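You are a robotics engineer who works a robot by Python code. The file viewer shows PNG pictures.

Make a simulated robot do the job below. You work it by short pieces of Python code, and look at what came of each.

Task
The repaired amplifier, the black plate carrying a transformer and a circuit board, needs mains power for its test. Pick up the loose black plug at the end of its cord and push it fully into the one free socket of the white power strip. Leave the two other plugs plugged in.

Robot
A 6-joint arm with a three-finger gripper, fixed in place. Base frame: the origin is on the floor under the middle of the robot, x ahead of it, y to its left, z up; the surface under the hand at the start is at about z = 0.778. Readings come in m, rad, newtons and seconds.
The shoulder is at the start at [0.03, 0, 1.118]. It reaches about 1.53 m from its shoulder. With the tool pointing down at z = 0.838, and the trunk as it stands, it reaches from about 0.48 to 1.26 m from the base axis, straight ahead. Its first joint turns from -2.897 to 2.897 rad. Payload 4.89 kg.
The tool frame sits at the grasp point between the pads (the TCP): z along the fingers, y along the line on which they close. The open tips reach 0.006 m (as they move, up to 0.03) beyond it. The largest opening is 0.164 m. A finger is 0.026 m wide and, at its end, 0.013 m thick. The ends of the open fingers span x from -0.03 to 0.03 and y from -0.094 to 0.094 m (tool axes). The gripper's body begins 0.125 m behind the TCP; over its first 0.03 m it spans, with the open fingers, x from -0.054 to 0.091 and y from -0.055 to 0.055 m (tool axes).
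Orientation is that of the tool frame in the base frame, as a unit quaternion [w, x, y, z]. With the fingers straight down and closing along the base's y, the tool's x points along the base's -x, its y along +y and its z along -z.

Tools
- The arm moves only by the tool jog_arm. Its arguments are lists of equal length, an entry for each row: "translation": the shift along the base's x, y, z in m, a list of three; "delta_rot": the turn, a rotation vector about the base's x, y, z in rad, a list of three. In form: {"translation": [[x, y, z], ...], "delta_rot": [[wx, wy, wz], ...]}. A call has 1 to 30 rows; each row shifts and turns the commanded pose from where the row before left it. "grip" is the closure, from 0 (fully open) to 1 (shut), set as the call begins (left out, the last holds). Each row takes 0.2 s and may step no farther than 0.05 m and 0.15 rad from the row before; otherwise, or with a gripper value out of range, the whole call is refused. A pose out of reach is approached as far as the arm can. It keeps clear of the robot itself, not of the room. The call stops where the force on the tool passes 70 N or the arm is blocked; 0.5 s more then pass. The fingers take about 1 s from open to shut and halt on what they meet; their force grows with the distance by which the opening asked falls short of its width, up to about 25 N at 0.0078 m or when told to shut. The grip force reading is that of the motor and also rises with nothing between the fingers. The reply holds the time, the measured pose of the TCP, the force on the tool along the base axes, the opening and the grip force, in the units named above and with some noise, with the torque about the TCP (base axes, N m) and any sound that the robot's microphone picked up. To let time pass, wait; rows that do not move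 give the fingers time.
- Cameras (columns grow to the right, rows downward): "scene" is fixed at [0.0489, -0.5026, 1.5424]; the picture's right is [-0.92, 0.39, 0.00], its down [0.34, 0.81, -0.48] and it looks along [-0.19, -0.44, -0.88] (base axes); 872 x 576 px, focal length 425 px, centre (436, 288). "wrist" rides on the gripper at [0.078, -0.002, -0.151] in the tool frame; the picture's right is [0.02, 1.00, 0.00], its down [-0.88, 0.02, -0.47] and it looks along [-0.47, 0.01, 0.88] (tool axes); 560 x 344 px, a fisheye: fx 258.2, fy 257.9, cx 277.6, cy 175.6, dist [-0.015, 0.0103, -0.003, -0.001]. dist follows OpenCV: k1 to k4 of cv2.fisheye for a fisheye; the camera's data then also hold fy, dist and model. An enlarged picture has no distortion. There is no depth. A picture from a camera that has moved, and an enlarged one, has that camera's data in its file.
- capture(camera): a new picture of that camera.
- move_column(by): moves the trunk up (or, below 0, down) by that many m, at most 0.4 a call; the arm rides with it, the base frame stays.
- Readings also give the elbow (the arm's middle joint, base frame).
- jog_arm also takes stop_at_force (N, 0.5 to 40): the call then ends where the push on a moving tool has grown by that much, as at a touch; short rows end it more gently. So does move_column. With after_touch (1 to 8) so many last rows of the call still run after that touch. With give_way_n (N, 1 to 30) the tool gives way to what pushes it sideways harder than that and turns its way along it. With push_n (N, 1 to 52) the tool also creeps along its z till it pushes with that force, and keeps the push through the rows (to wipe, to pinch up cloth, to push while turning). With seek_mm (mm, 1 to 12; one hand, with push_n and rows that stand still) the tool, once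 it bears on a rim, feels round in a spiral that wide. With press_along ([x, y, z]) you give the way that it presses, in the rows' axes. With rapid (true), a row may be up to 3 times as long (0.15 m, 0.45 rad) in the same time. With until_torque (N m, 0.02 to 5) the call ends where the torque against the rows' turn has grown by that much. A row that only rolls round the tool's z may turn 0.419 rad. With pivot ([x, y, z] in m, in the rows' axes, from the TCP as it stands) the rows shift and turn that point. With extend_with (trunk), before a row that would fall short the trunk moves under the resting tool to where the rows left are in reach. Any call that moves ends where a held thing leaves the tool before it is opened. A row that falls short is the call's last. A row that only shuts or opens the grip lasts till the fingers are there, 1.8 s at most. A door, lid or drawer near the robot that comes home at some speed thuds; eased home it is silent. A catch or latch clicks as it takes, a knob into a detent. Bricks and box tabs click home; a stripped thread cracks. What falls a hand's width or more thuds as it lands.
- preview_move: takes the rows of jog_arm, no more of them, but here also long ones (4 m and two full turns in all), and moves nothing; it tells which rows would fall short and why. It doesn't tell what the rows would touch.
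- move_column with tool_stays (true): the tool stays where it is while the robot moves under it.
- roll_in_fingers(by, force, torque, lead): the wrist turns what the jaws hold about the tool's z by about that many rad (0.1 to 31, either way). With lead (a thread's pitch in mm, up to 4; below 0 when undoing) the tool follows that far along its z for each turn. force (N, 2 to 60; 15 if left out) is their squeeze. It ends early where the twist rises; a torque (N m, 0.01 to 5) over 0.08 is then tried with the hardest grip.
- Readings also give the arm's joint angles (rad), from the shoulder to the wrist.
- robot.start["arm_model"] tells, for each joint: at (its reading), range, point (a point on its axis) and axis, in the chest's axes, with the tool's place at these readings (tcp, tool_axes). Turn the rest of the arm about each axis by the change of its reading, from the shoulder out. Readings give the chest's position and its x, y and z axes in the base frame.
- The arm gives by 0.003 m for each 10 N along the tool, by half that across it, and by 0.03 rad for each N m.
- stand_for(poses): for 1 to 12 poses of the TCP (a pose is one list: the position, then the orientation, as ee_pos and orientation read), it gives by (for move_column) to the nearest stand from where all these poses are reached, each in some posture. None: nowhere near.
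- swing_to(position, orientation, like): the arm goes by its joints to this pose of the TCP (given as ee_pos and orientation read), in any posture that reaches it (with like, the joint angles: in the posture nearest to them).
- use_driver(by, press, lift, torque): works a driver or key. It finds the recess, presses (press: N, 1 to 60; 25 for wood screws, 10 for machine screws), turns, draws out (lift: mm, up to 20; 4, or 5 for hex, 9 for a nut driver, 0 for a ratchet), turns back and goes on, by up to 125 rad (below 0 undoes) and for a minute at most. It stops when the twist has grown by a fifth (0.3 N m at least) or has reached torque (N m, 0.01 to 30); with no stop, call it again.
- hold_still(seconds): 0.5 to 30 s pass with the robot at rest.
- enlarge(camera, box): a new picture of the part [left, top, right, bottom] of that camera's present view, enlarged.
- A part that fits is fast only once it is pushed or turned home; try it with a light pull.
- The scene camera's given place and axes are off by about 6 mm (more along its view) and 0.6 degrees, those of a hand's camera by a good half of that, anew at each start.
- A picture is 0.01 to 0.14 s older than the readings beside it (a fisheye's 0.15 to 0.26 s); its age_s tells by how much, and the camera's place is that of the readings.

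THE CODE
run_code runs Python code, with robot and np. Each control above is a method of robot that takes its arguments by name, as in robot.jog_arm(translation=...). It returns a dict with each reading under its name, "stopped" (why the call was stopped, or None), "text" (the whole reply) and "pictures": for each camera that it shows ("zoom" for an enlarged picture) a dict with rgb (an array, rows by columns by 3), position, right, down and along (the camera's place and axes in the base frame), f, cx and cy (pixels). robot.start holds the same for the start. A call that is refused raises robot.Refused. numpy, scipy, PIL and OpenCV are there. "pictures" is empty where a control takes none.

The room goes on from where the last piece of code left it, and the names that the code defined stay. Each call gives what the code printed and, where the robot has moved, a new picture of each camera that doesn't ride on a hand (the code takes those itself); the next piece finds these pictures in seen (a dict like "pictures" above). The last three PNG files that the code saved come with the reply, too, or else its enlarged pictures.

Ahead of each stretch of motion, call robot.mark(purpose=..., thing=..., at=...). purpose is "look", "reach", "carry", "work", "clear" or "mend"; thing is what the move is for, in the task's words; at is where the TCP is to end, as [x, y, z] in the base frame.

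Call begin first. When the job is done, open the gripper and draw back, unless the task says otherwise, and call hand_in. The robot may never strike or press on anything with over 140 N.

Request:
begin()

```text
The code runs in /workdir/runs/start0.
time: 0.0
ee_pos: [-0.2418, -0.6731, 1.0767]
orientation: [-0.001, -0.001, 1.0, 0.0]
ft_force: [-0.1, 0.2, 0.3]
ft_torque: [0.01, -0.01, -0.01]
width: 0.1634
finger_force: 0.1
joint angles: [1.953, 0.302, 0.0, 2.176, 0.0, 1.571, -1.953]
elbow: [-0.0357, -0.1628, 1.6843]
trunk travel left (down, up): [-0.165, 0.225]
chest position: [0.0008, 0.0001, 1.1183]
chest axes: [[1.0, -0.0004, 0.0], [0.0004, 1.0, 0.0], [0.0, 0.0, 1.0]]
at 0 s; pictures: scene
```

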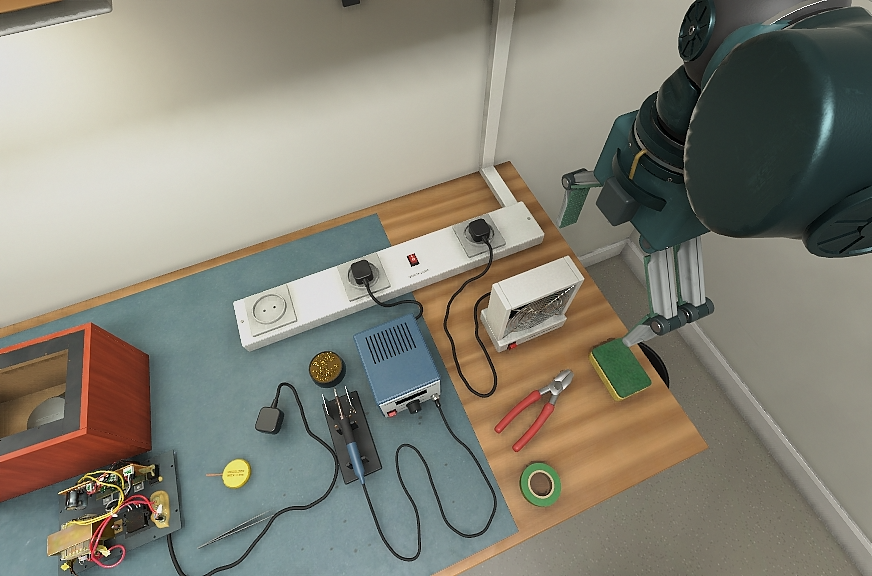

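```python
from PIL import Image
print(robot.start.keys())
for k,v in robot.start.items():
    if k not in('pictures',): print(k,v)
p=robot.start['pictures']['scene']
print({k:v for k,v in p.items() if k!='rgb'})
z1=robot.enlarge(camera='scene',box=[230,370,330,450])
z2=robot.enlarge(camera='scene',box=[225,270,325,350])
z3=robot.enlarge(camera='scene',box=[320,235,420,315])
print({k:(v if k!='rgb' else v.shape) for k,v in z1['pictures']['zoom'].items()})
```

```text
dict_keys(['stopped', 'text', 'time', 'ee_pos', 'orientation', 'ft_force', 'ft_torque', 'width', 'finger_force', 'joint angles', 'elbow', 'trunk travel left (down, up)', 'chest position', 'chest axes', 'pictures', 'arm_model'])
stopped None
text time: 0.0
ee_pos: [-0.2418, -0.6731, 1.0767]
orientation: [-0.001, -0.001, 1.0, 0.0]
ft_force: [-0.1, 0.2, 0.3]
ft_torque: [0.01, -0.01, -0.01]
width: 0.1634
finger_force: 0.1
joint angles: [1.953, 0.302, 0.0, 2.176, 0.0, 1.571, -1.953]
elbow: [-0.0357, -0.1628, 1.6843]
trunk travel left (down, up): [-0.165, 0.225]
chest position: [0.0008, 0.0001, 1.1183]
chest axes: [[1.0, -0.0004, 0.0], [0.0004, 1.0, 0.0], [0.0, 0.0, 1.0]]
time 0.0
ee_pos [-0.2418, -0.6731, 1.0767]
orientation [-0.001, -0.001, 1.0, 0.0]
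ft_force [-0.1, 0.2, 0.3]
ft_torque [0.01, -0.01, -0.01]
width 0.1634
finger_force 0.1
joint angles [1.953, 0.302, 0.0, 2.176, 0.0, 1.571, -1.953]
elbow [-0.0357, -0.1628, 1.6843]
trunk travel left (down, up) [-0.165, 0.225]
chest position [0.0008, 0.0001, 1.1183]
chest axes [[1.0, -0.0004, 0.0], [0.0004, 1.0, 0.0], [0.0, 0.0, 1.0]]
arm_model {'at': [1.95267, 0.30177, 0.0, 2.17573, 0.0, 1.5708, -1.95233], 'range': [[-2.86234, 2.86234], [-0.90757, 1.46608], [0.0, 0.0], [0.48869, 2.9147], [-2.86234, 2.86234], [-2.00713, 2.00713], [-3.00197, 3.00197]], 'point': [[0.03, 0.0, -0.178], [0.03, 0.0, 0.0], [0.0103, -0.0491, 0.1698], [-0.0357, -0.1635, 0.566], [-0.2034, -0.5812, 0.2548], [-0.2407, -0.674, 0.2548], [-0.2407, -0.674, 0.1898]], 'axis': [[0.0, 0.0, -1.0], [0.0, 0.0, 0.0], [0.0, 0.0, 0.0], [0.0, 0.0, 0.0], [-0.3727, -0.9279, 0.0], [0.9279, -0.3727, -0.0001], [-0.0001, 0.0, -1.0]], 'slides': [False, False, False, False, False, False, False], 'tcp': [-0.2407, -0.674, -0.0422], 'tool_axes': [[-1.0, 0.0004, 0.0001], [0.0004, 1.0, 0.0], [-0.0001, 0.0, -1.0]]}
{'position': array([ 0.0489, -0.5026,  1.5424]), 'right': array([-0.9222,  0.3867,  0.    ]), 'down': array([ 0.3387,  0.8078, -0.4823]), 'along': array([-0.1865, -0.4448, -0.876 ]), 'f': 425.2, 'cx': 436.0, 'cy': 288.0, 'age_s': 0.113}
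{'position': array([ 0.0489, -0.5026,  1.5424]), 'right': array([-0.9222,  0.3867,  0.    ]), 'down': array([ 0.3387,  0.8078, -0.4823]), 'along': array([-0.1865, -0.4448, -0.876 ]), 'f': 3061.4, 'cx': 1559.2, 'cy': -590.4, 'age_s': 0.113, 'rgb': (576, 872, 3)}
at 0 s; pictures: 002_zoom.png, 003_zoom.png, 004_zoom.png
```

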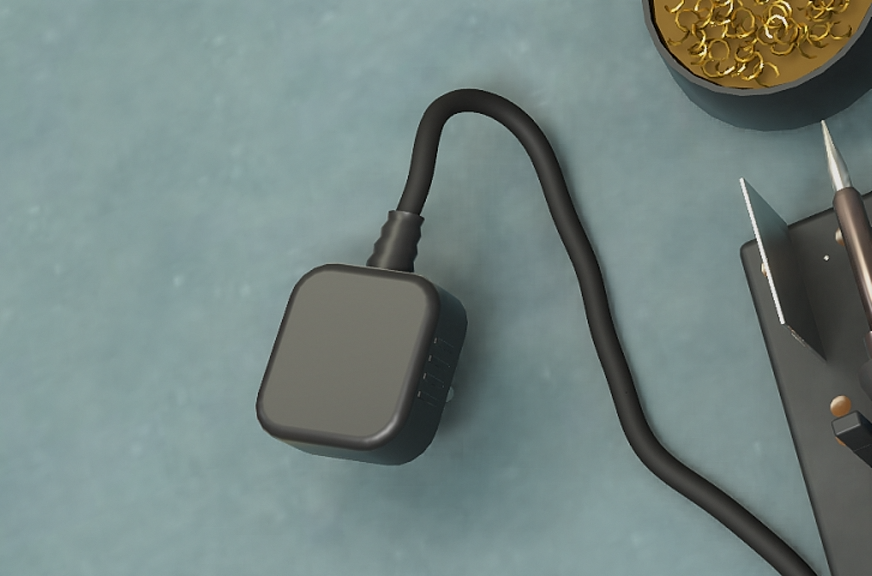

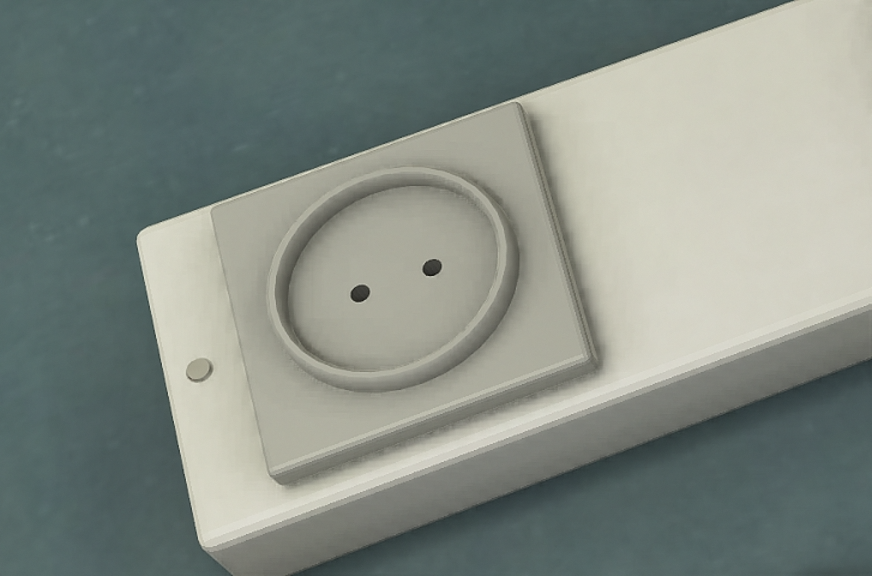

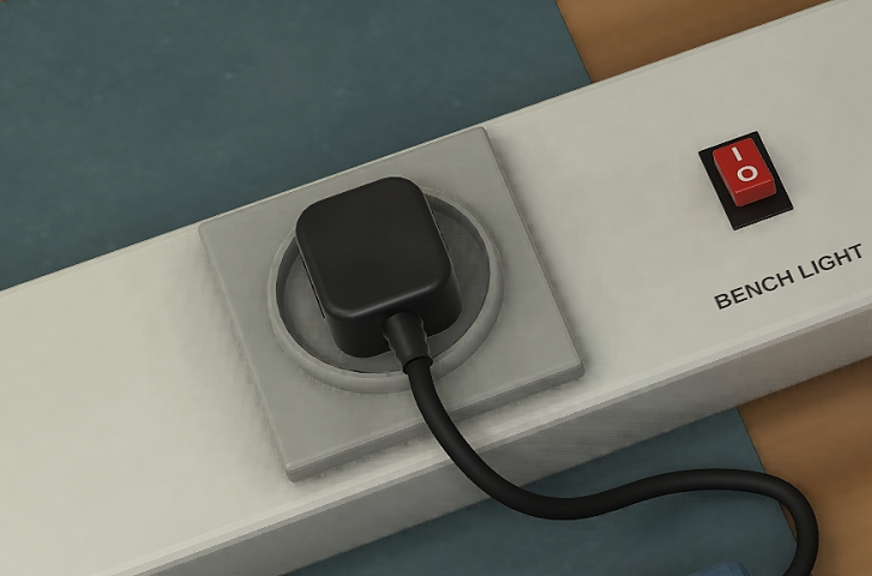

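```python
def ray(p,u,v):
    d=p['along']+p['right']*(u-p['cx'])/p['f']+p['down']*(v-p['cy'])/p.get('fy',p['f'])
    return p['position'],d/np.linalg.norm(d)
def onz(p,u,v,z):
    o,d=ray(p,u,v); return o+d*(z-o[2])/d[2]
def proj(p,X):
    d=np.array(X)-p['position']; 
    return np.array([p['cx']+p['f']*(d@p['right'])/(d@p['along']),p['cy']+p['f']*(d@p['down'])/(d@p['along'])])
np.set_printoptions(precision=4,suppress=True)
Z1=z1['pictures']['zoom'];Z2=z2['pictures']['zoom'];Z3=z3['pictures']['zoom']
for z in (0.80,0.82):
  print(z,'plug top',[onz(Z1,u,v,z) for u,v in [(347,355),(305,262),(445,280),(395,455),(250,430)]])
for z in (0.81,0.83):
  print(z,'holes',onz(Z2,360,293,z),onz(Z2,432,267,z))
  print('plate',[onz(Z2,u,v,z) for u,v in [(210,207),(521,100),(590,357),(271,476)]])
print('strip bottom',onz(p,249,351,0.778),onz(p,543,241,0.778))
a=robot.enlarge(camera='scene',box=[245,395,295,445])
b=robot.enlarge(camera='scene',box=[130,330,400,576])
w=robot.capture(camera='wrist')
print({k:(v if k!='rgb' else v.shape) for k,v in w['pictures']['wrist'].items()})
Image.fromarray(a['pictures']['zoom']['rgb']).save('a.png')
Image.fromarray(b['pictures']['zoom']['rgb']).save('b.png')
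Image.fromarray(w['pictures']['wrist']['rgb']).save('w.png')
```

```text
0.8 plug top [array([ 0.2541, -0.755 ,  0.8   ]), array([ 0.2588, -0.7806,  0.8   ]), array([ 0.2287, -0.7634,  0.8   ]), array([ 0.2485, -0.728 ,  0.8   ]), array([ 0.2786, -0.7467,  0.8   ])]
0.82 plug top [array([ 0.2485, -0.7482,  0.82  ]), array([ 0.2531, -0.7731,  0.82  ]), array([ 0.2239, -0.7564,  0.82  ]), array([ 0.2432, -0.722 ,  0.82  ]), array([ 0.2724, -0.7402,  0.82  ])]
0.81 holes [ 0.2143 -0.9556  0.81  ] [ 0.195  -0.9558  0.81  ]
plate [array([ 0.2463, -0.9968,  0.81  ]), array([ 0.1614, -0.9971,  0.81  ]), array([ 0.1625, -0.9137,  0.81  ]), array([ 0.2462, -0.9124,  0.81  ])]
0.83 holes [ 0.2098 -0.9432  0.83  ] [ 0.191  -0.9434  0.83  ]
plate [array([ 0.2409, -0.9833,  0.83  ]), array([ 0.1583, -0.9836,  0.83  ]), array([ 0.1594, -0.9024,  0.83  ]), array([ 0.2408, -0.9012,  0.83  ])]
strip bottom [ 0.2661 -0.9021  0.778 ] [-0.3748 -0.9084  0.778 ]
{'position': array([-0.3178, -0.6758,  1.2274]), 'right': array([-0.0204,  0.9998, -0.001 ]), 'down': array([0.8815, 0.0184, 0.4717]), 'along': array([ 0.4716,  0.0087, -0.8817]), 'f': 258.2, 'cx': 277.6, 'cy': 175.6, 'fy': 257.9, 'dist': array([-0.015 ,  0.0103, -0.003 , -0.001 ]), 'model': 'fisheye', 'age_s': 0.239, 'rgb': (344, 560, 3)}
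at 0 s; pictures: a.png, b.png, w.png
```

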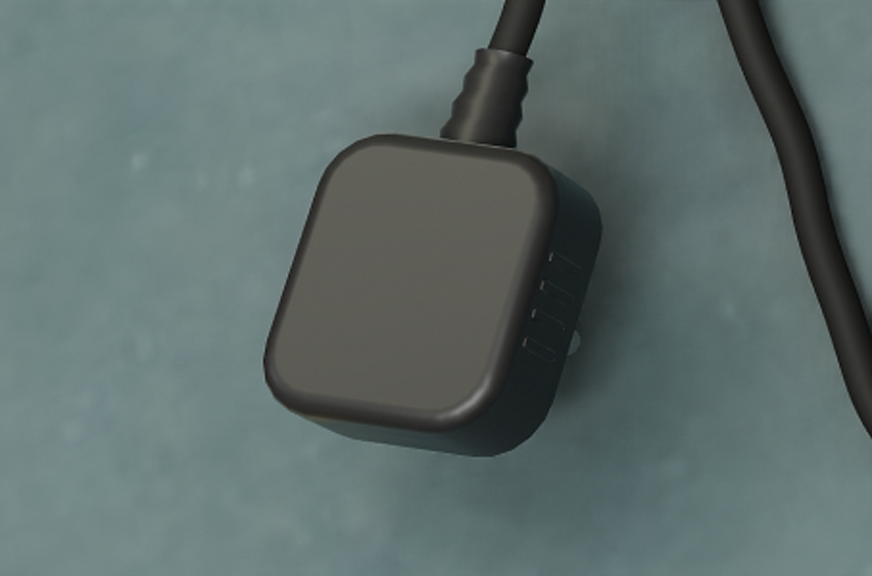

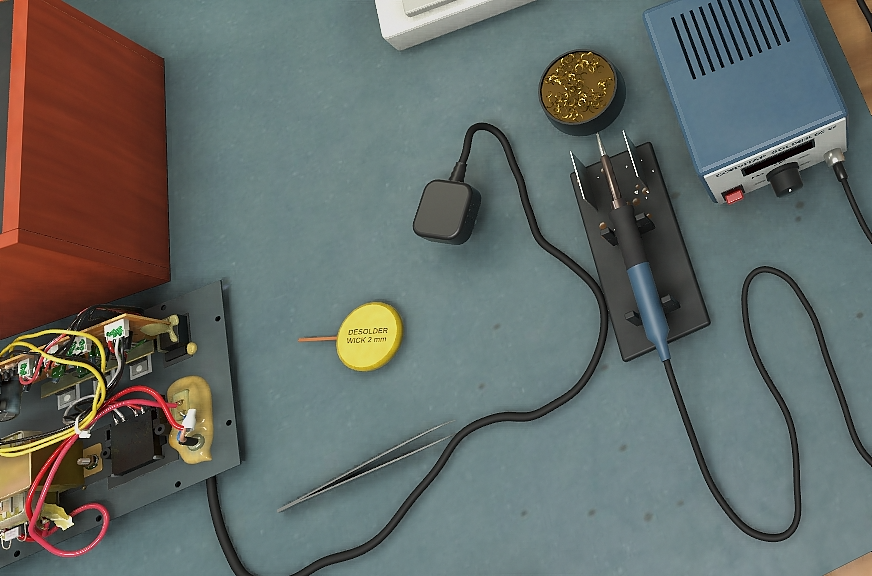

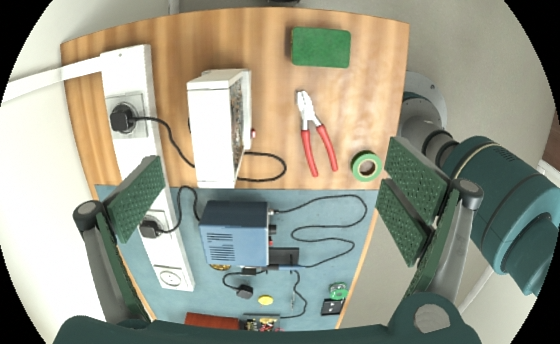

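```python
A=a['pictures']['zoom']
w1=robot.enlarge(camera='wrist',box=[215,272,275,312])['pictures']['zoom']
w2=robot.enlarge(camera='wrist',box=[140,255,205,300])['pictures']['zoom']
w3=robot.enlarge(camera='wrist',box=[120,205,185,250])['pictures']['zoom']
for q in (w1,w2,w3): print({k:(v if k!='rgb' else v.shape) for k,v in q.items()})
```

```text
{'position': array([-0.3178, -0.6758,  1.2274]), 'right': array([-0.0204,  0.9998, -0.001 ]), 'down': array([0.8815, 0.0184, 0.4717]), 'along': array([ 0.4716,  0.0087, -0.8817]), 'f': 2089.1, 'cx': 578.5, 'cy': -758.6, 'age_s': 0.239, 'rgb': (560, 560, 3)}
{'position': array([-0.3178, -0.6758,  1.2274]), 'right': array([-0.0204,  0.9998, -0.001 ]), 'down': array([0.8815, 0.0184, 0.4717]), 'along': array([ 0.4716,  0.0087, -0.8817]), 'f': 1580.3, 'cx': 1032.7, 'cy': -446.8, 'age_s': 0.239, 'rgb': (560, 560, 3)}
{'position': array([-0.3178, -0.6758,  1.2274]), 'right': array([-0.0204,  0.9998, -0.001 ]), 'down': array([0.8815, 0.0184, 0.4717]), 'along': array([ 0.4716,  0.0087, -0.8817]), 'f': 1594.1, 'cx': 1161.4, 'cy': -90.5, 'age_s': 0.239, 'rgb': (560, 560, 3)}
at 0 s; pictures: 008_zoom.png, 009_zoom.png, 010_zoom.png
```

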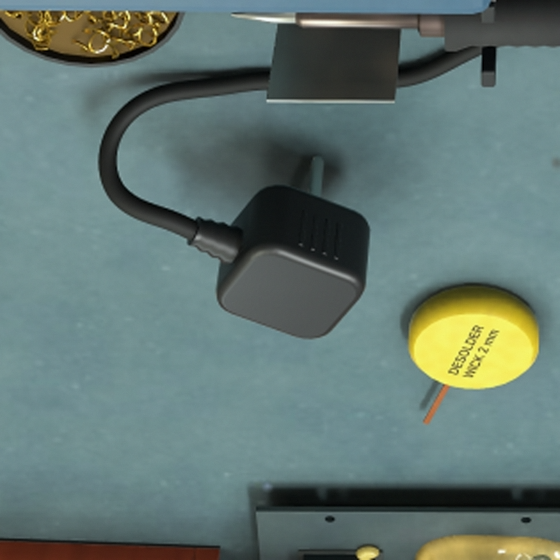

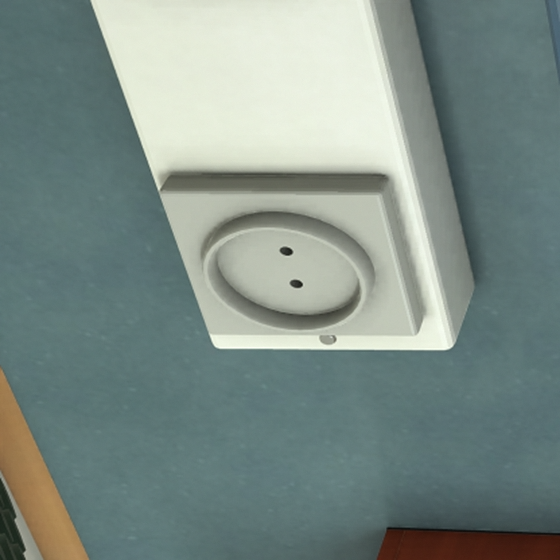

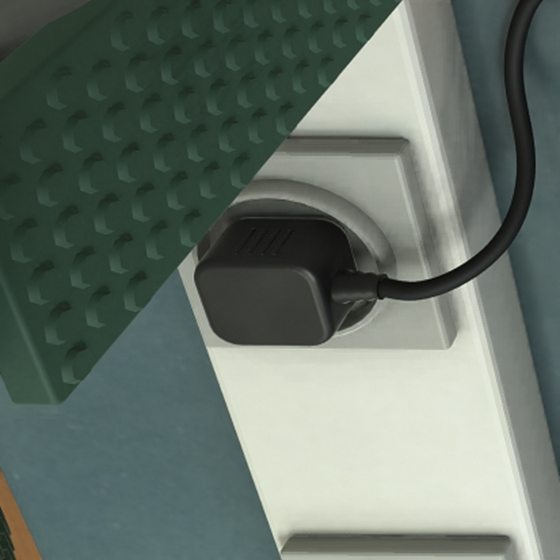

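```python
def tri(obs):
    M=np.zeros((3,3));b=np.zeros(3);rs=[]
    for p_,u,v in obs:
        o,d=ray(p_,u,v);P=np.eye(3)-np.outer(d,d);M+=P;b+=P@o;rs.append((o,P))
    X=np.linalg.solve(M,b)
    return X,[round(float(np.linalg.norm(P@(X-o))),4) for o,P in rs]
print('hole L',tri([(Z2,360,293),(w2,296,284)]))
print('hole R',tri([(Z2,432,267),(w2,286,251)]))
print('screw',tri([(Z2,198,369),(w2,327,340)]))
print('plate c',tri([(Z2,590,357),(w2,383,193)]),tri([(Z2,271,476),(w2,417,335)]),tri([(Z2,521,100),(w2,160,191)]))
print('plug top',tri([(A,408,280),(w1,290,293)]))
print('pin tip',tri([(A,574,343),(w1,318,159)]))
print('relief end',tri([(A,505,55),(w1,194,231)]))
B=b['pictures']['zoom']
print('wick',tri([(B,369,336),(w1,474,346)]), tri([(B,299,340),(w1,426,422)]))
print('plugged top',tri([(Z3,372,245),(w3,262,302)]))
```

```text
hole L (array([ 0.2089, -0.9413,  0.8341]), [0.0006, 0.0006])
hole R (array([ 0.1902, -0.9412,  0.8345]), [0.0005, 0.0005])
screw (array([ 0.2537, -0.9415,  0.8253]), [0.0008, 0.0008])
plate c (array([ 0.1588, -0.9004,  0.8341]), [0.0003, 0.0003]) (array([ 0.2405, -0.9015,  0.8318]), [0.0011, 0.0011]) (array([ 0.1574, -0.9795,  0.836 ]), [0.0, 0.0])
plug top (array([ 0.2463, -0.7473,  0.8306]), [0.0025, 0.0025])
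pin tip (array([ 0.2362, -0.7423,  0.7923]), [0.0031, 0.0031])
relief end (array([ 0.2281, -0.7757,  0.8241]), [0.0022, 0.0022])
wick (array([ 0.3206, -0.6942,  0.796 ]), [0.0033, 0.0033]) (array([ 0.367 , -0.711 ,  0.7925]), [0.003, 0.003])
plugged top (array([ 0.0177, -0.94  ,  0.861 ]), [0.0003, 0.0003])
at 0 s; pictures: none, as the robot has not moved
```

```python
import cv2
from scipy.spatial.transform import Rotation as Rot
from scipy.optimize import least_squares
from scipy.spatial import ConvexHull
from scipy.ndimage import map_coordinates, gaussian_filter
w4=robot.enlarge(camera='wrist',box=[228,275,262,309])['pictures']['zoom']
scene0=robot.capture(camera='scene')['pictures']['scene']
w5=robot.enlarge(camera='wrist',box=[210,250,350,340])['pictures']['zoom']
def up(img,s=2,box=None,gain=1.0):
    im=img if box is None else img[box[1]:box[3],box[0]:box[2]]
    im=(255*(im/255.)**(1/gain)).astype(np.uint8)
    return cv2.resize(im,None,fx=s,fy=s,interpolation=cv2.INTER_CUBIC)
Image.fromarray(up(w4['rgb'],1.6,gain=1.6)).save('a.png')
Image.fromarray(up(w5['rgb'],1.6)).save('b.png')
cord=[(457,163),(466,140),(480,126),(505,140),(522,190),(540,240),(590,280),(604,320),(585,380),(535,414),(480,422),(450,447),(420,495),(370,545),(300,575),(270,590),(240,575),(220,535),(211,478)]
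C=np.array([onz(B,u,v,0.785) for u,v in cord]);print(C);print(np.cumsum(np.linalg.norm(np.diff(C,axis=0),axis=1)))
print('tweezers',onz(B,280,511,0.782),onz(B,452,428,0.782),'wick',onz(B,369,336,0.79),'brass',onz(B,578,87,0.81))
```

```text
[[ 0.2407 -0.7898  0.785 ]
 [ 0.2305 -0.8046  0.785 ]
 [ 0.2181 -0.8112  0.785 ]
 [ 0.2029 -0.793   0.785 ]
 [ 0.2001 -0.7509  0.785 ]
 [ 0.1969 -0.7105  0.785 ]
 [ 0.1708 -0.6696  0.785 ]
 [ 0.169  -0.64    0.785 ]
 [ 0.1919 -0.6082  0.785 ]
 [ 0.2288 -0.6011  0.785 ]
 [ 0.2642 -0.6107  0.785 ]
 [ 0.286  -0.6039  0.785 ]
 [ 0.31   -0.5841  0.785 ]
 [ 0.345  -0.5689  0.785 ]
 [ 0.3887 -0.5699  0.785 ]
 [ 0.4073 -0.5692  0.785 ]
 [ 0.4238 -0.5846  0.785 ]
 [ 0.433  -0.6117  0.785 ]
 [ 0.435  -0.6469  0.785 ]]
[0.018  0.032  0.0558 0.0979 0.1385 0.187  0.2167 0.2559 0.2934 0.3301
 0.353  0.3841 0.4223 0.466  0.4846 0.5071 0.5358 0.5711]
tweezers [ 0.397  -0.6107  0.782 ] [ 0.2833 -0.6149  0.782 ] wick [ 0.3219 -0.6923  0.79  ] brass [ 0.1368 -0.802   0.81  ]
at 0 s; pictures: a.png, b.png
```

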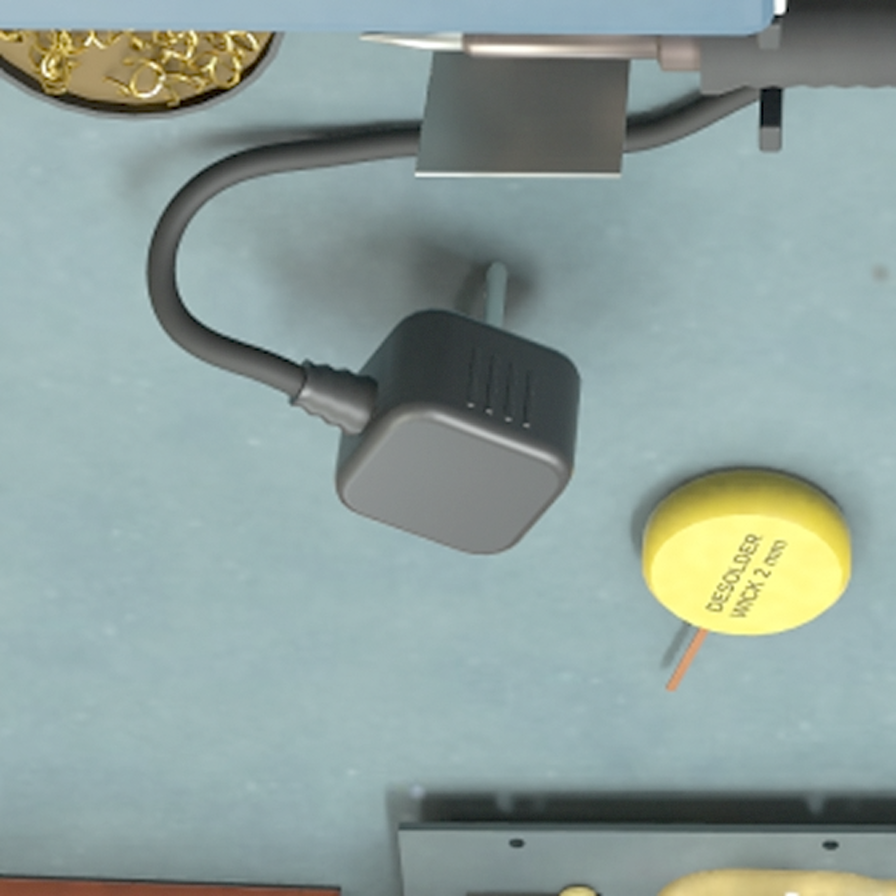

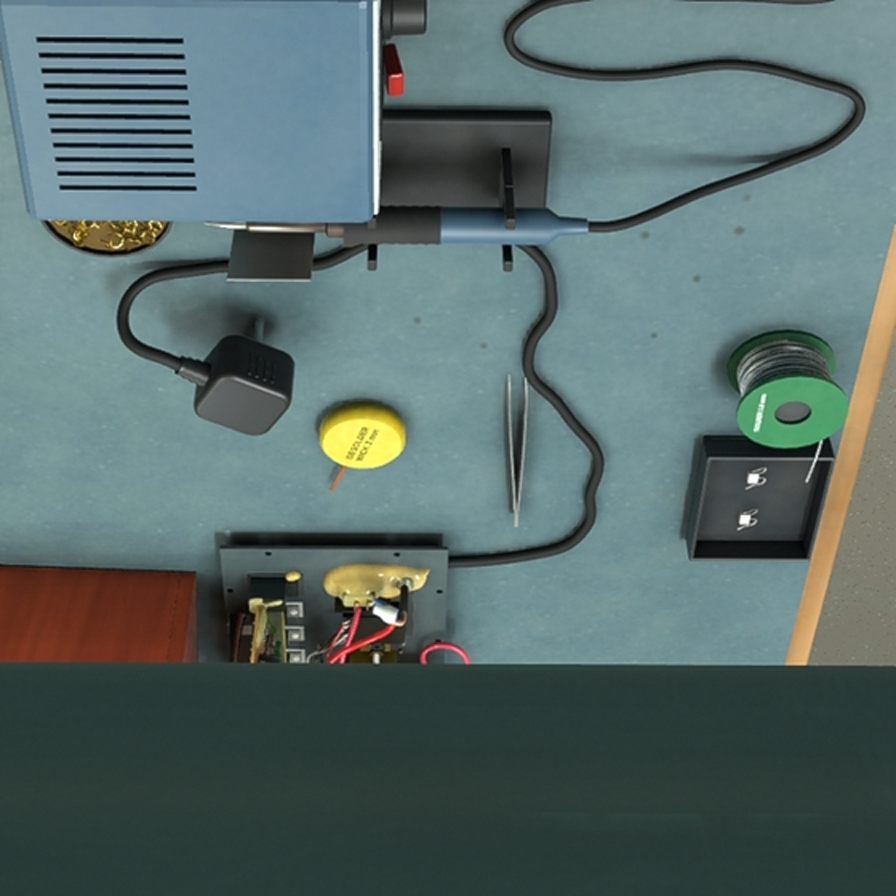

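```python
def plug_pts(W,L,H,r,e=0.002):
    # origin: centre of top face; x: pin line, y: cord direction, z: up
    P=[]
    for ph in np.linspace(0,np.pi/2,5):
        ins=e*(1-np.cos(ph))
        for zz in (-e+e*np.sin(ph),):
            for k,(sx,sy) in enumerate([(1,1),(-1,1),(-1,-1),(1,-1)]):
                for t in np.linspace(0,np.pi/2,10)+k*np.pi/2:
                    P.append([sx*(W/2-r)+(r-ins)*np.cos(t),sy*(L/2-r)+(r-ins)*np.sin(t),zz])
    P=np.array(P);Q=P.copy();Q[:,2]=-H-Q[:,2]
    return np.vstack([P,Q])
def projN(p,X):
    d=np.asarray(X)-p['position'];z=d@p['along']
    return np.stack([p['cx']+p['f']*(d@p['right'])/z,p['cy']+p['f']*(d@p['down'])/z],-1)
def hull_dist(uv,pts):
    h=ConvexHull(uv);return (pts@h.equations[:,:2].T+h.equations[:,2]).max(1)
def contour(p,c,r0,r1,skip,n=120):
    img=gaussian_filter(p['rgb'].astype(float),(1,1,0));g=img[...,1]+img[...,2]-img[...,0]
    out=[]
    for t in np.linspace(0,360,n,endpoint=False):
        if any(a_<=t<=b_ for a_,b_ in skip):continue
        d=np.array([np.cos(np.radians(t)),np.sin(np.radians(t))]);rr=np.arange(r0,r1,0.25)
        s=map_coordinates(g,[c[1]+rr*d[1],c[0]+rr*d[0]],order=1)
        gr=s[8:]-s[:-8];i=np.argmax(gr)+4
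        out.append(np.array(c)+rr[i]*d)
    return np.array(out)
cA=contour(A,(432,295),130,215,[(270,302),(12,26)])
cW=contour(w4,(286,270),58,90,[(195,220),(283,298)])
def show(p,pts,uv,name,s=1):
    im=up(p['rgb'],s,gain=1.5).copy()
    for q in pts: cv2.circle(im,(int((q[0]+.5)*s),int((q[1]+.5)*s)),2,(255,0,0),-1)
    if uv is not None:
        h=ConvexHull(uv);cv2.polylines(im,[((uv[h.vertices]+.5)*s).astype(np.int32)],True,(255,255,0),1)
    Image.fromarray(im).save(name)
def Rp(yaw,tx,ty): return Rot.from_euler('ZXY',[yaw,tx,ty]).as_matrix()
def model(x): return plug_pts(*x[6:10])@Rp(*x[3:6]).T+x[:3]
def res(x):
    X=model(x)
    return np.concatenate([hull_dist(projN(A,X),cA)/2,hull_dist(projN(w4,X)+[x[10],0],cW)])
x0=np.array([0.2463,-0.7473,0.83,np.radians(148),0,0,0.036,0.036,0.026,0.008,0])
s=least_squares(res,x0,loss='soft_l1',f_scale=0.5,x_scale=[.001]*3+[.02]*3+[.001]*4+[2])
s=least_squares(res,s.x,loss='cauchy',f_scale=0.5,x_scale=[.001]*3+[.02]*3+[.001]*4+[2])
print(s.x,np.degrees(s.x[3:6]),np.median(abs(s.fun)))
show(A,cA,projN(A,model(s.x)),'a.png');show(w4,cW,projN(w4,model(s.x))+[s.x[10],0],'b.png',1.6)
fit0=s.x.copy()
```

```text
[  0.2451  -0.7439   0.8331   2.6105   0.0119  -0.0174   0.0356   0.0395
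   0.0214   0.0092 -21.173 ] [149.5727   0.6839  -0.9998] 0.2013505334047636
at 0 s; pictures: a.png, b.png
```

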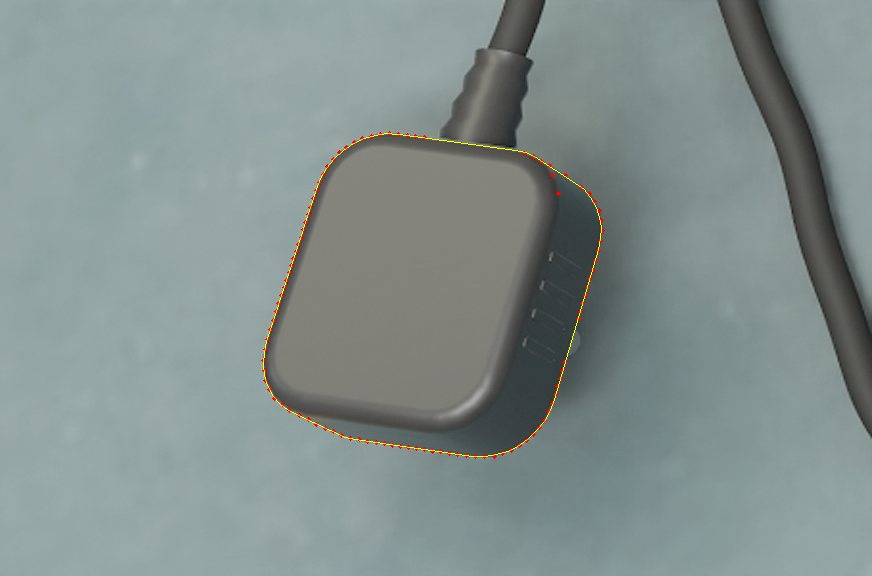

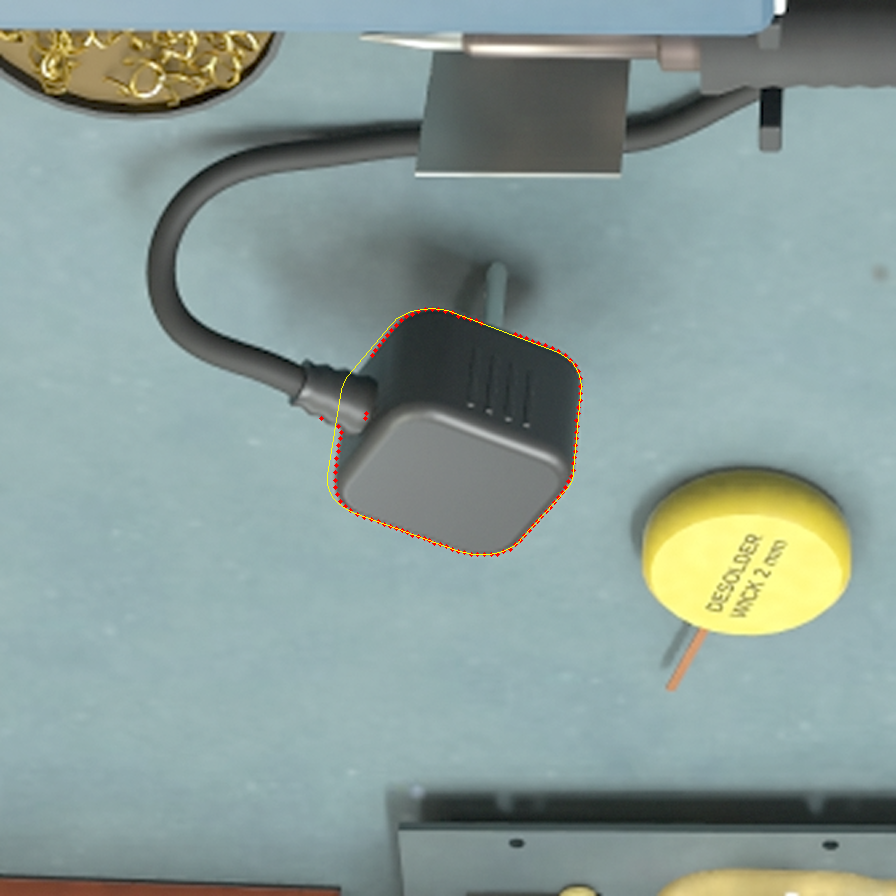

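```python
def Rq(q): return Rot.from_quat([q[1],q[2],q[3],q[0]])
R0=Rot.from_matrix(np.diag([-1.,1,-1]))
def Ryaw(deg): return Rot.from_euler('z',deg,degrees=True)*R0
def smooth(n):
    t=np.linspace(0,1,n+1);return t*t*(3-2*t)
def line_rows(dp,dr,n):
    ds=np.diff(smooth(n));return (ds[:,None]*np.array(dp)).tolist(),(ds[:,None]*np.array(dr)).tolist()
cur=np.array([-0.2405,-0.6736,1.0765])
tgt=np.array([0.247,-0.747,0.92])
T,D=line_rows(tgt-cur,[0,0,np.radians(59.6)],17)
print(robot.preview_move(translation=T,delta_rot=D)['text'])
robot.mark(purpose='reach',thing='loose black plug',at=[0.247,-0.747,0.84])
r=robot.jog_arm(translation=T,delta_rot=D,grip=0.58)
print(r['text']); r_h=r
H0=robot.capture(camera='wrist')['pictures']['wrist']
print({k:(v if k!='rgb' else v.shape) for k,v in H0.items()})
Image.fromarray(up(H0['rgb'],2)).save('a.png')
```

```text
every row is in reach
time: 3.9
ee_pos: [0.2462, -0.7473, 0.9191]
orientation: [-0.001, -0.495, 0.869, -0.001]
ft_force: [0.4, 0.2, -0.9]
ft_torque: [0.02, -0.03, -0.01]
width: 0.0687
finger_force: 0.1
joint angles: [1.288, 0.552, 0.0, 2.409, -0.002, 1.569, -2.323]
elbow: [0.116, -0.2961, 1.6248]
joints allow a turn about the tool's z of: [5.236, -0.524]
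trunk travel left (down, up): [-0.165, 0.225]
chest position: [0.0008, -0.0, 1.1184]
chest axes: [[1.0, 0.0, 0.0001], [0.0, 1.0, 0.0001], [-0.0001, -0.0001, 1.0]]
{'position': array([ 0.2089, -0.8144,  1.0719]), 'right': array([-0.8704,  0.4925,  0.0022]), 'down': array([0.4354, 0.7674, 0.4704]), 'along': array([ 0.23  ,  0.4104, -0.8824]), 'f': 258.2, 'cx': 277.6, 'cy': 175.6, 'fy': 257.9, 'dist': array([-0.015 ,  0.0103, -0.003 , -0.001 ]), 'model': 'fisheye', 'age_s': 0.216, 'rgb': (344, 560, 3)}
at 4 s; pictures: scene, a.png
```

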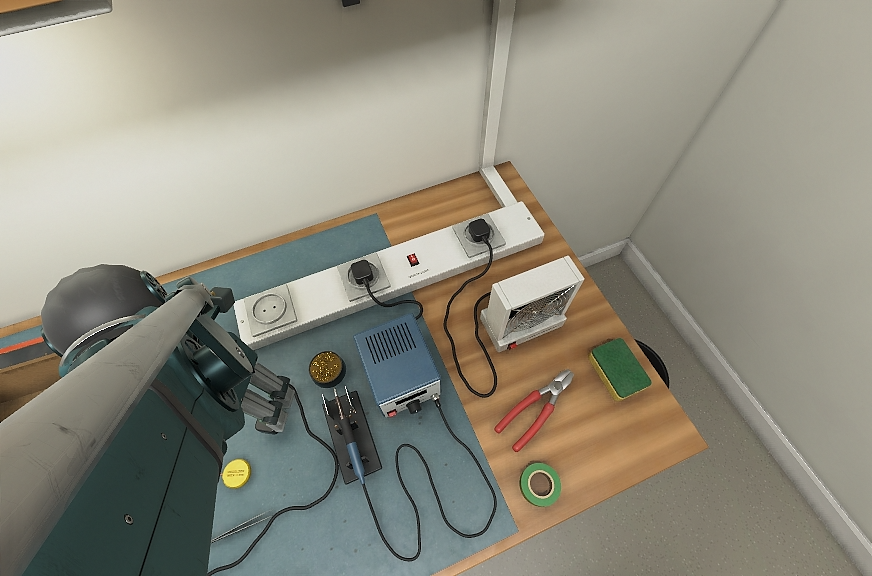

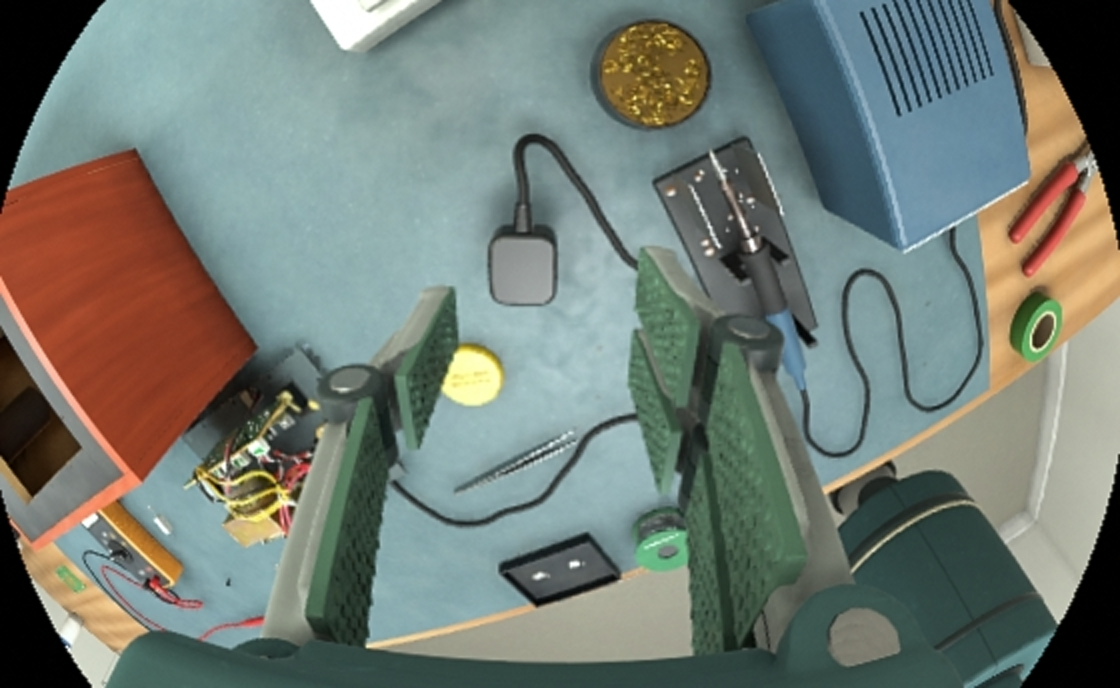

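```python
def enl(cam,box): return robot.enlarge(camera=cam,box=box)['pictures']['zoom']
h1=enl('wrist',[216,80,306,170])
h2=enl('wrist',[180,105,370,265])
h3=enl('wrist',[130,0,390,260])
for q in (h1,h2,h3): print({k:(v if k!='rgb' else v.shape) for k,v in q.items()})
Image.fromarray(up(h1['rgb'],1.6)).save('a.png')
Image.fromarray(up(h2['rgb'],2)).save('b.png')
Image.fromarray(up(h3['rgb'],2)).save('c.png')
print(robot.capture(camera='wrist').keys())
```

```text
{'position': array([ 0.2089, -0.8144,  1.0719]), 'right': array([-0.8704,  0.4925,  0.0022]), 'down': array([0.4354, 0.7674, 0.4704]), 'along': array([ 0.23  ,  0.4104, -0.8824]), 'f': 1490.1, 'cx': 384.1, 'cy': 592.6, 'age_s': 0.216, 'rgb': (560, 560, 3)}
{'position': array([ 0.2089, -0.8144,  1.0719]), 'right': array([-0.8704,  0.4925,  0.0022]), 'down': array([0.4354, 0.7674, 0.4704]), 'along': array([ 0.23  ,  0.4104, -0.8824]), 'f': 692.4, 'cx': 288.3, 'cy': 250.3, 'age_s': 0.216, 'rgb': (560, 560, 3)}
{'position': array([ 0.2089, -0.8144,  1.0719]), 'right': array([-0.8704,  0.4925,  0.0022]), 'down': array([0.4354, 0.7674, 0.4704]), 'along': array([ 0.23  ,  0.4104, -0.8824]), 'f': 408.0, 'cx': 327.3, 'cy': 396.0, 'age_s': 0.216, 'rgb': (560, 560, 3)}
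dict_keys(['stopped', 'text', 'taken', 'pictures'])
at 4 s; pictures: a.png, b.png, c.png
```

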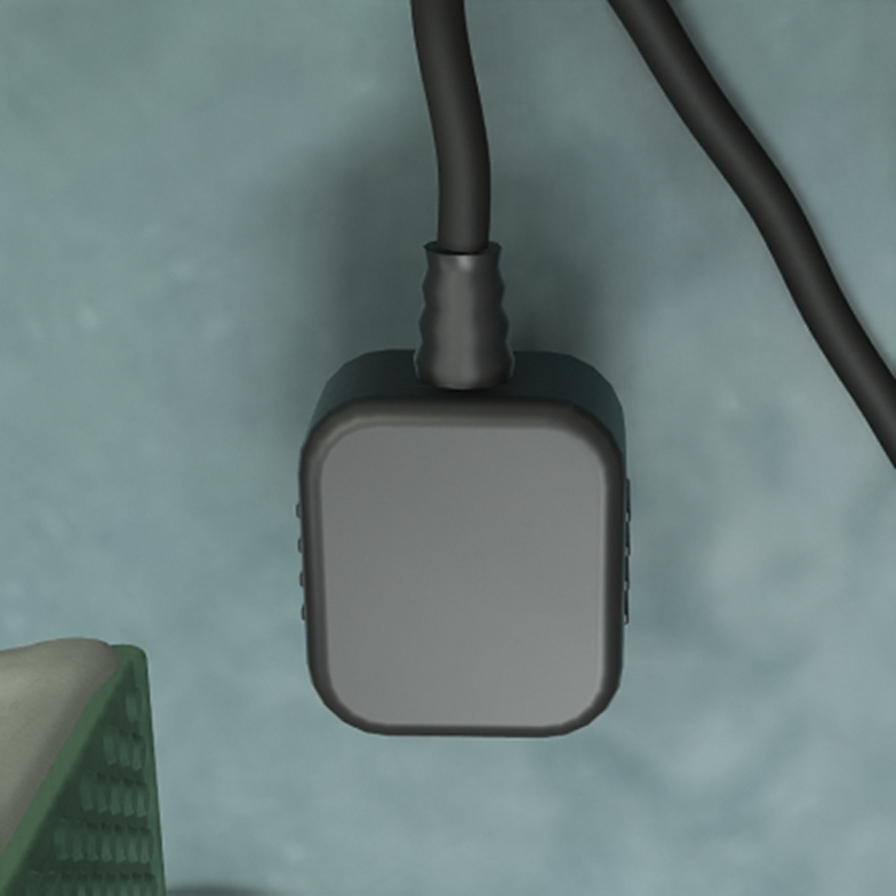

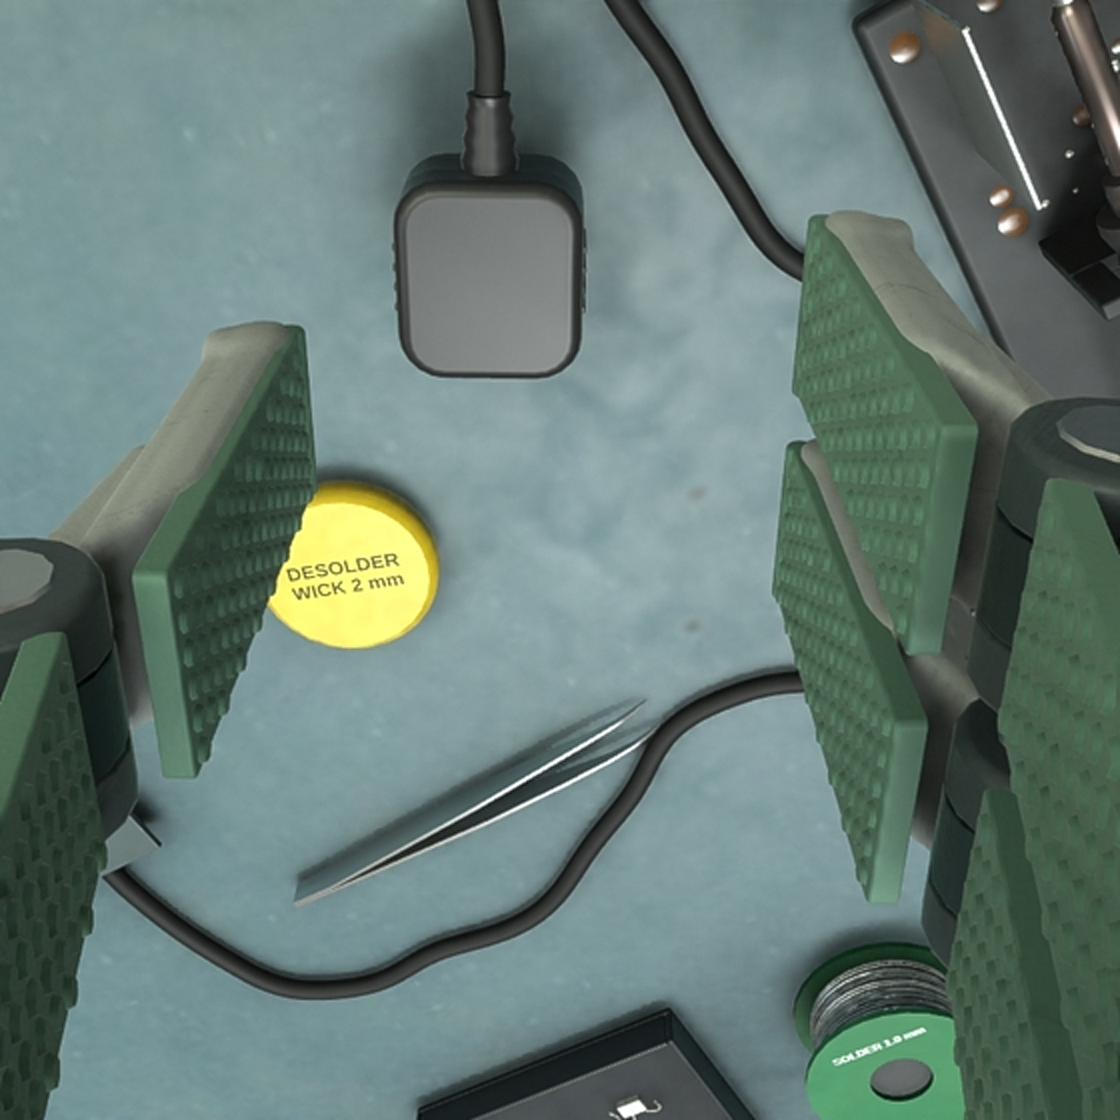

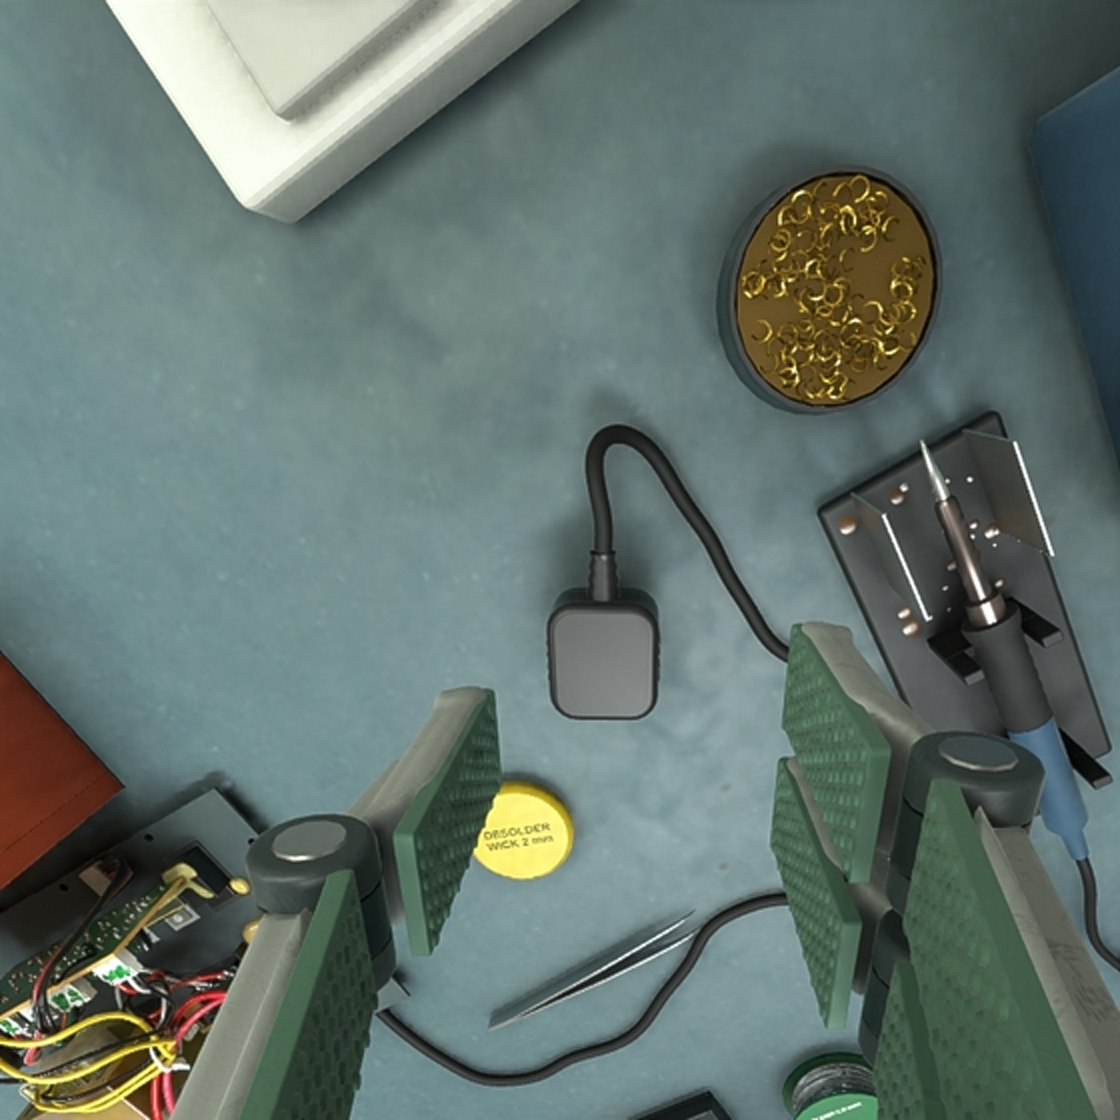

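```python
camT=dict(position=np.array([0.078,-0.002,-0.151]),right=np.array([0.0204,0.9998,0.001]),down=np.array([-0.8815,0.0184,-0.4717]),along=np.array([-0.4716,0.0087,0.8817]))
def inT(p,**k): 
    q=dict(p);q.update(camT);q.update(k);return q
obs=np.array([(303,326),(316,485),(165,572),(197,777),(808,216),(792,392),(942,430),(910,655),(787,444),(772,595),(895,722),(868,902)])/2-0.25
def fres(x):
    dx,dy,w_,c,zt,zb=x[:6];h=0.0687/2;P=[]
    for y,cx_ in((-h,0),(h,c),(h,-c)):
        for z in(zt,zb):
            for sx in(1,-1):P.append([cx_+sx*w_/2,y,z])
    Rr=Rot.from_rotvec(x[6:9]).as_matrix()
    q=inT(h2,position=camT['position']+[dx,dy,0],right=Rr@camT['right'],down=Rr@camT['down'],along=Rr@camT['along'])
    return np.concatenate([(projN(q,np.array(P))-obs).ravel(),x[6:9]/0.005])
s=least_squares(fres,[0,0,0.026,0.017,0.025,-0.02,0,0,0],x_scale=0.001);print(s.x,s.fun.round(1));ffit=s.x
# plug outline in h1 (hand-picked, 1.6x picture)
def refine(p,pts,c,rng=4):
    img=gaussian_filter(p['rgb'].astype(float),(0.7,0.7,0));g=img[...,1]+img[...,2]-img[...,0];out=[]
    for q in pts:
        d=np.array(q)-c;d/=np.linalg.norm(d);rr=np.arange(-rng,rng,0.1)
        s_=map_coordinates(g,[q[1]+rr*d[1],q[0]+rr*d[0]],order=3);gr=s_[10:]-s_[:-10];out.append(q+rr[np.argmax(gr)+5]*d)
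    return np.array(out)
c1=np.array([(400,350),(380,351),(360,356),(340,368),(322,390),(312,420),(302,448),(299,480),(307,645),(311,680),(325,706),(350,726),(385,735),(430,736),(480,737),(540,737),(575,731),(600,714),(617,690),(623,650),(626,450),(623,410),(612,382),(590,362),(560,353),(530,352)])/1.6
c1=refine(h1,c1,np.array([290.,340]))
def res(x):
    X=model(x)
    return np.concatenate([hull_dist(projN(A,X+x[11:14]),cA)/2,hull_dist(projN(w4,X)+[x[10],0],cW),hull_dist(projN(h1,X),c1)*2,x[11:14]/0.01])
x0=np.concatenate([fit0,[0,0,0]]);x0[:3]=[0.252,-0.75,0.825];x0[11:14]=fit0[:3]-x0[:3];x0[10]=0
xs=[.001]*3+[.02]*3+[.001]*4+[2]+[.001]*3
s=least_squares(res,x0,loss='soft_l1',f_scale=1,x_scale=xs)
s=least_squares(res,s.x,loss='cauchy',f_scale=1,x_scale=xs)
print(s.x,np.degrees(s.x[3:6]),np.median(abs(s.fun)));fit1=s.x
show(h1,c1,projN(h1,model(s.x)),'a.png',1.6);show(w4,cW,projN(w4,model(s.x))+[s.x[10],0],'b.png',1.6)
print('plate corner',tri([(h3,279/2,110/2),(w2,417,335)]))
print('tweezer tip',tri([(h2,646/2,699/2),(w5,509/1.6,375/1.6)]),tri([(h2,296/2,906/2),(w5,517/1.6,527/1.6)]))
print('spot',tri([(h2,696/2,494/2),(w5,418/1.6,320/1.6)]),tri([(h2,692/2,626/2),(w5,485/1.6,346/1.6)]))
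```

```text
[-0.0021  0.0022  0.0238  0.0159  0.0278 -0.0397 -0.0114  0.0254 -0.0032] [-3.  -0.1 -3.9 -0.6  3.9  0.1  0.7  1.5  2.8  2.4  2.3 -1.4 -1.4 -1.7
 -3.   0.1  2.1 -1.3  2.2 -4.1 -0.7  0.7 -1.4  3.  -2.3  5.1 -0.6]
[  0.2667  -0.7454   0.8179   2.6078   0.0166   0.008    0.0361   0.0399
   0.0225   0.0091 -22.4376  -0.0191  -0.0017   0.0054] [149.4165   0.9484   0.4559] 0.24981698489719406
plate corner (array([ 0.262 , -0.9086,  0.8167]), [0.0026, 0.0026])
tweezer tip (array([ 0.2962, -0.6228,  0.7804]), [0.003, 0.003]) (array([ 0.4095, -0.614 ,  0.7884]), [0.0029, 0.0029])
spot (array([ 0.2582, -0.6686,  0.7786]), [0.0031, 0.0031]) (array([ 0.2762, -0.6356,  0.7789]), [0.0028, 0.0028])
at 4 s; pictures: a.png, b.png
```

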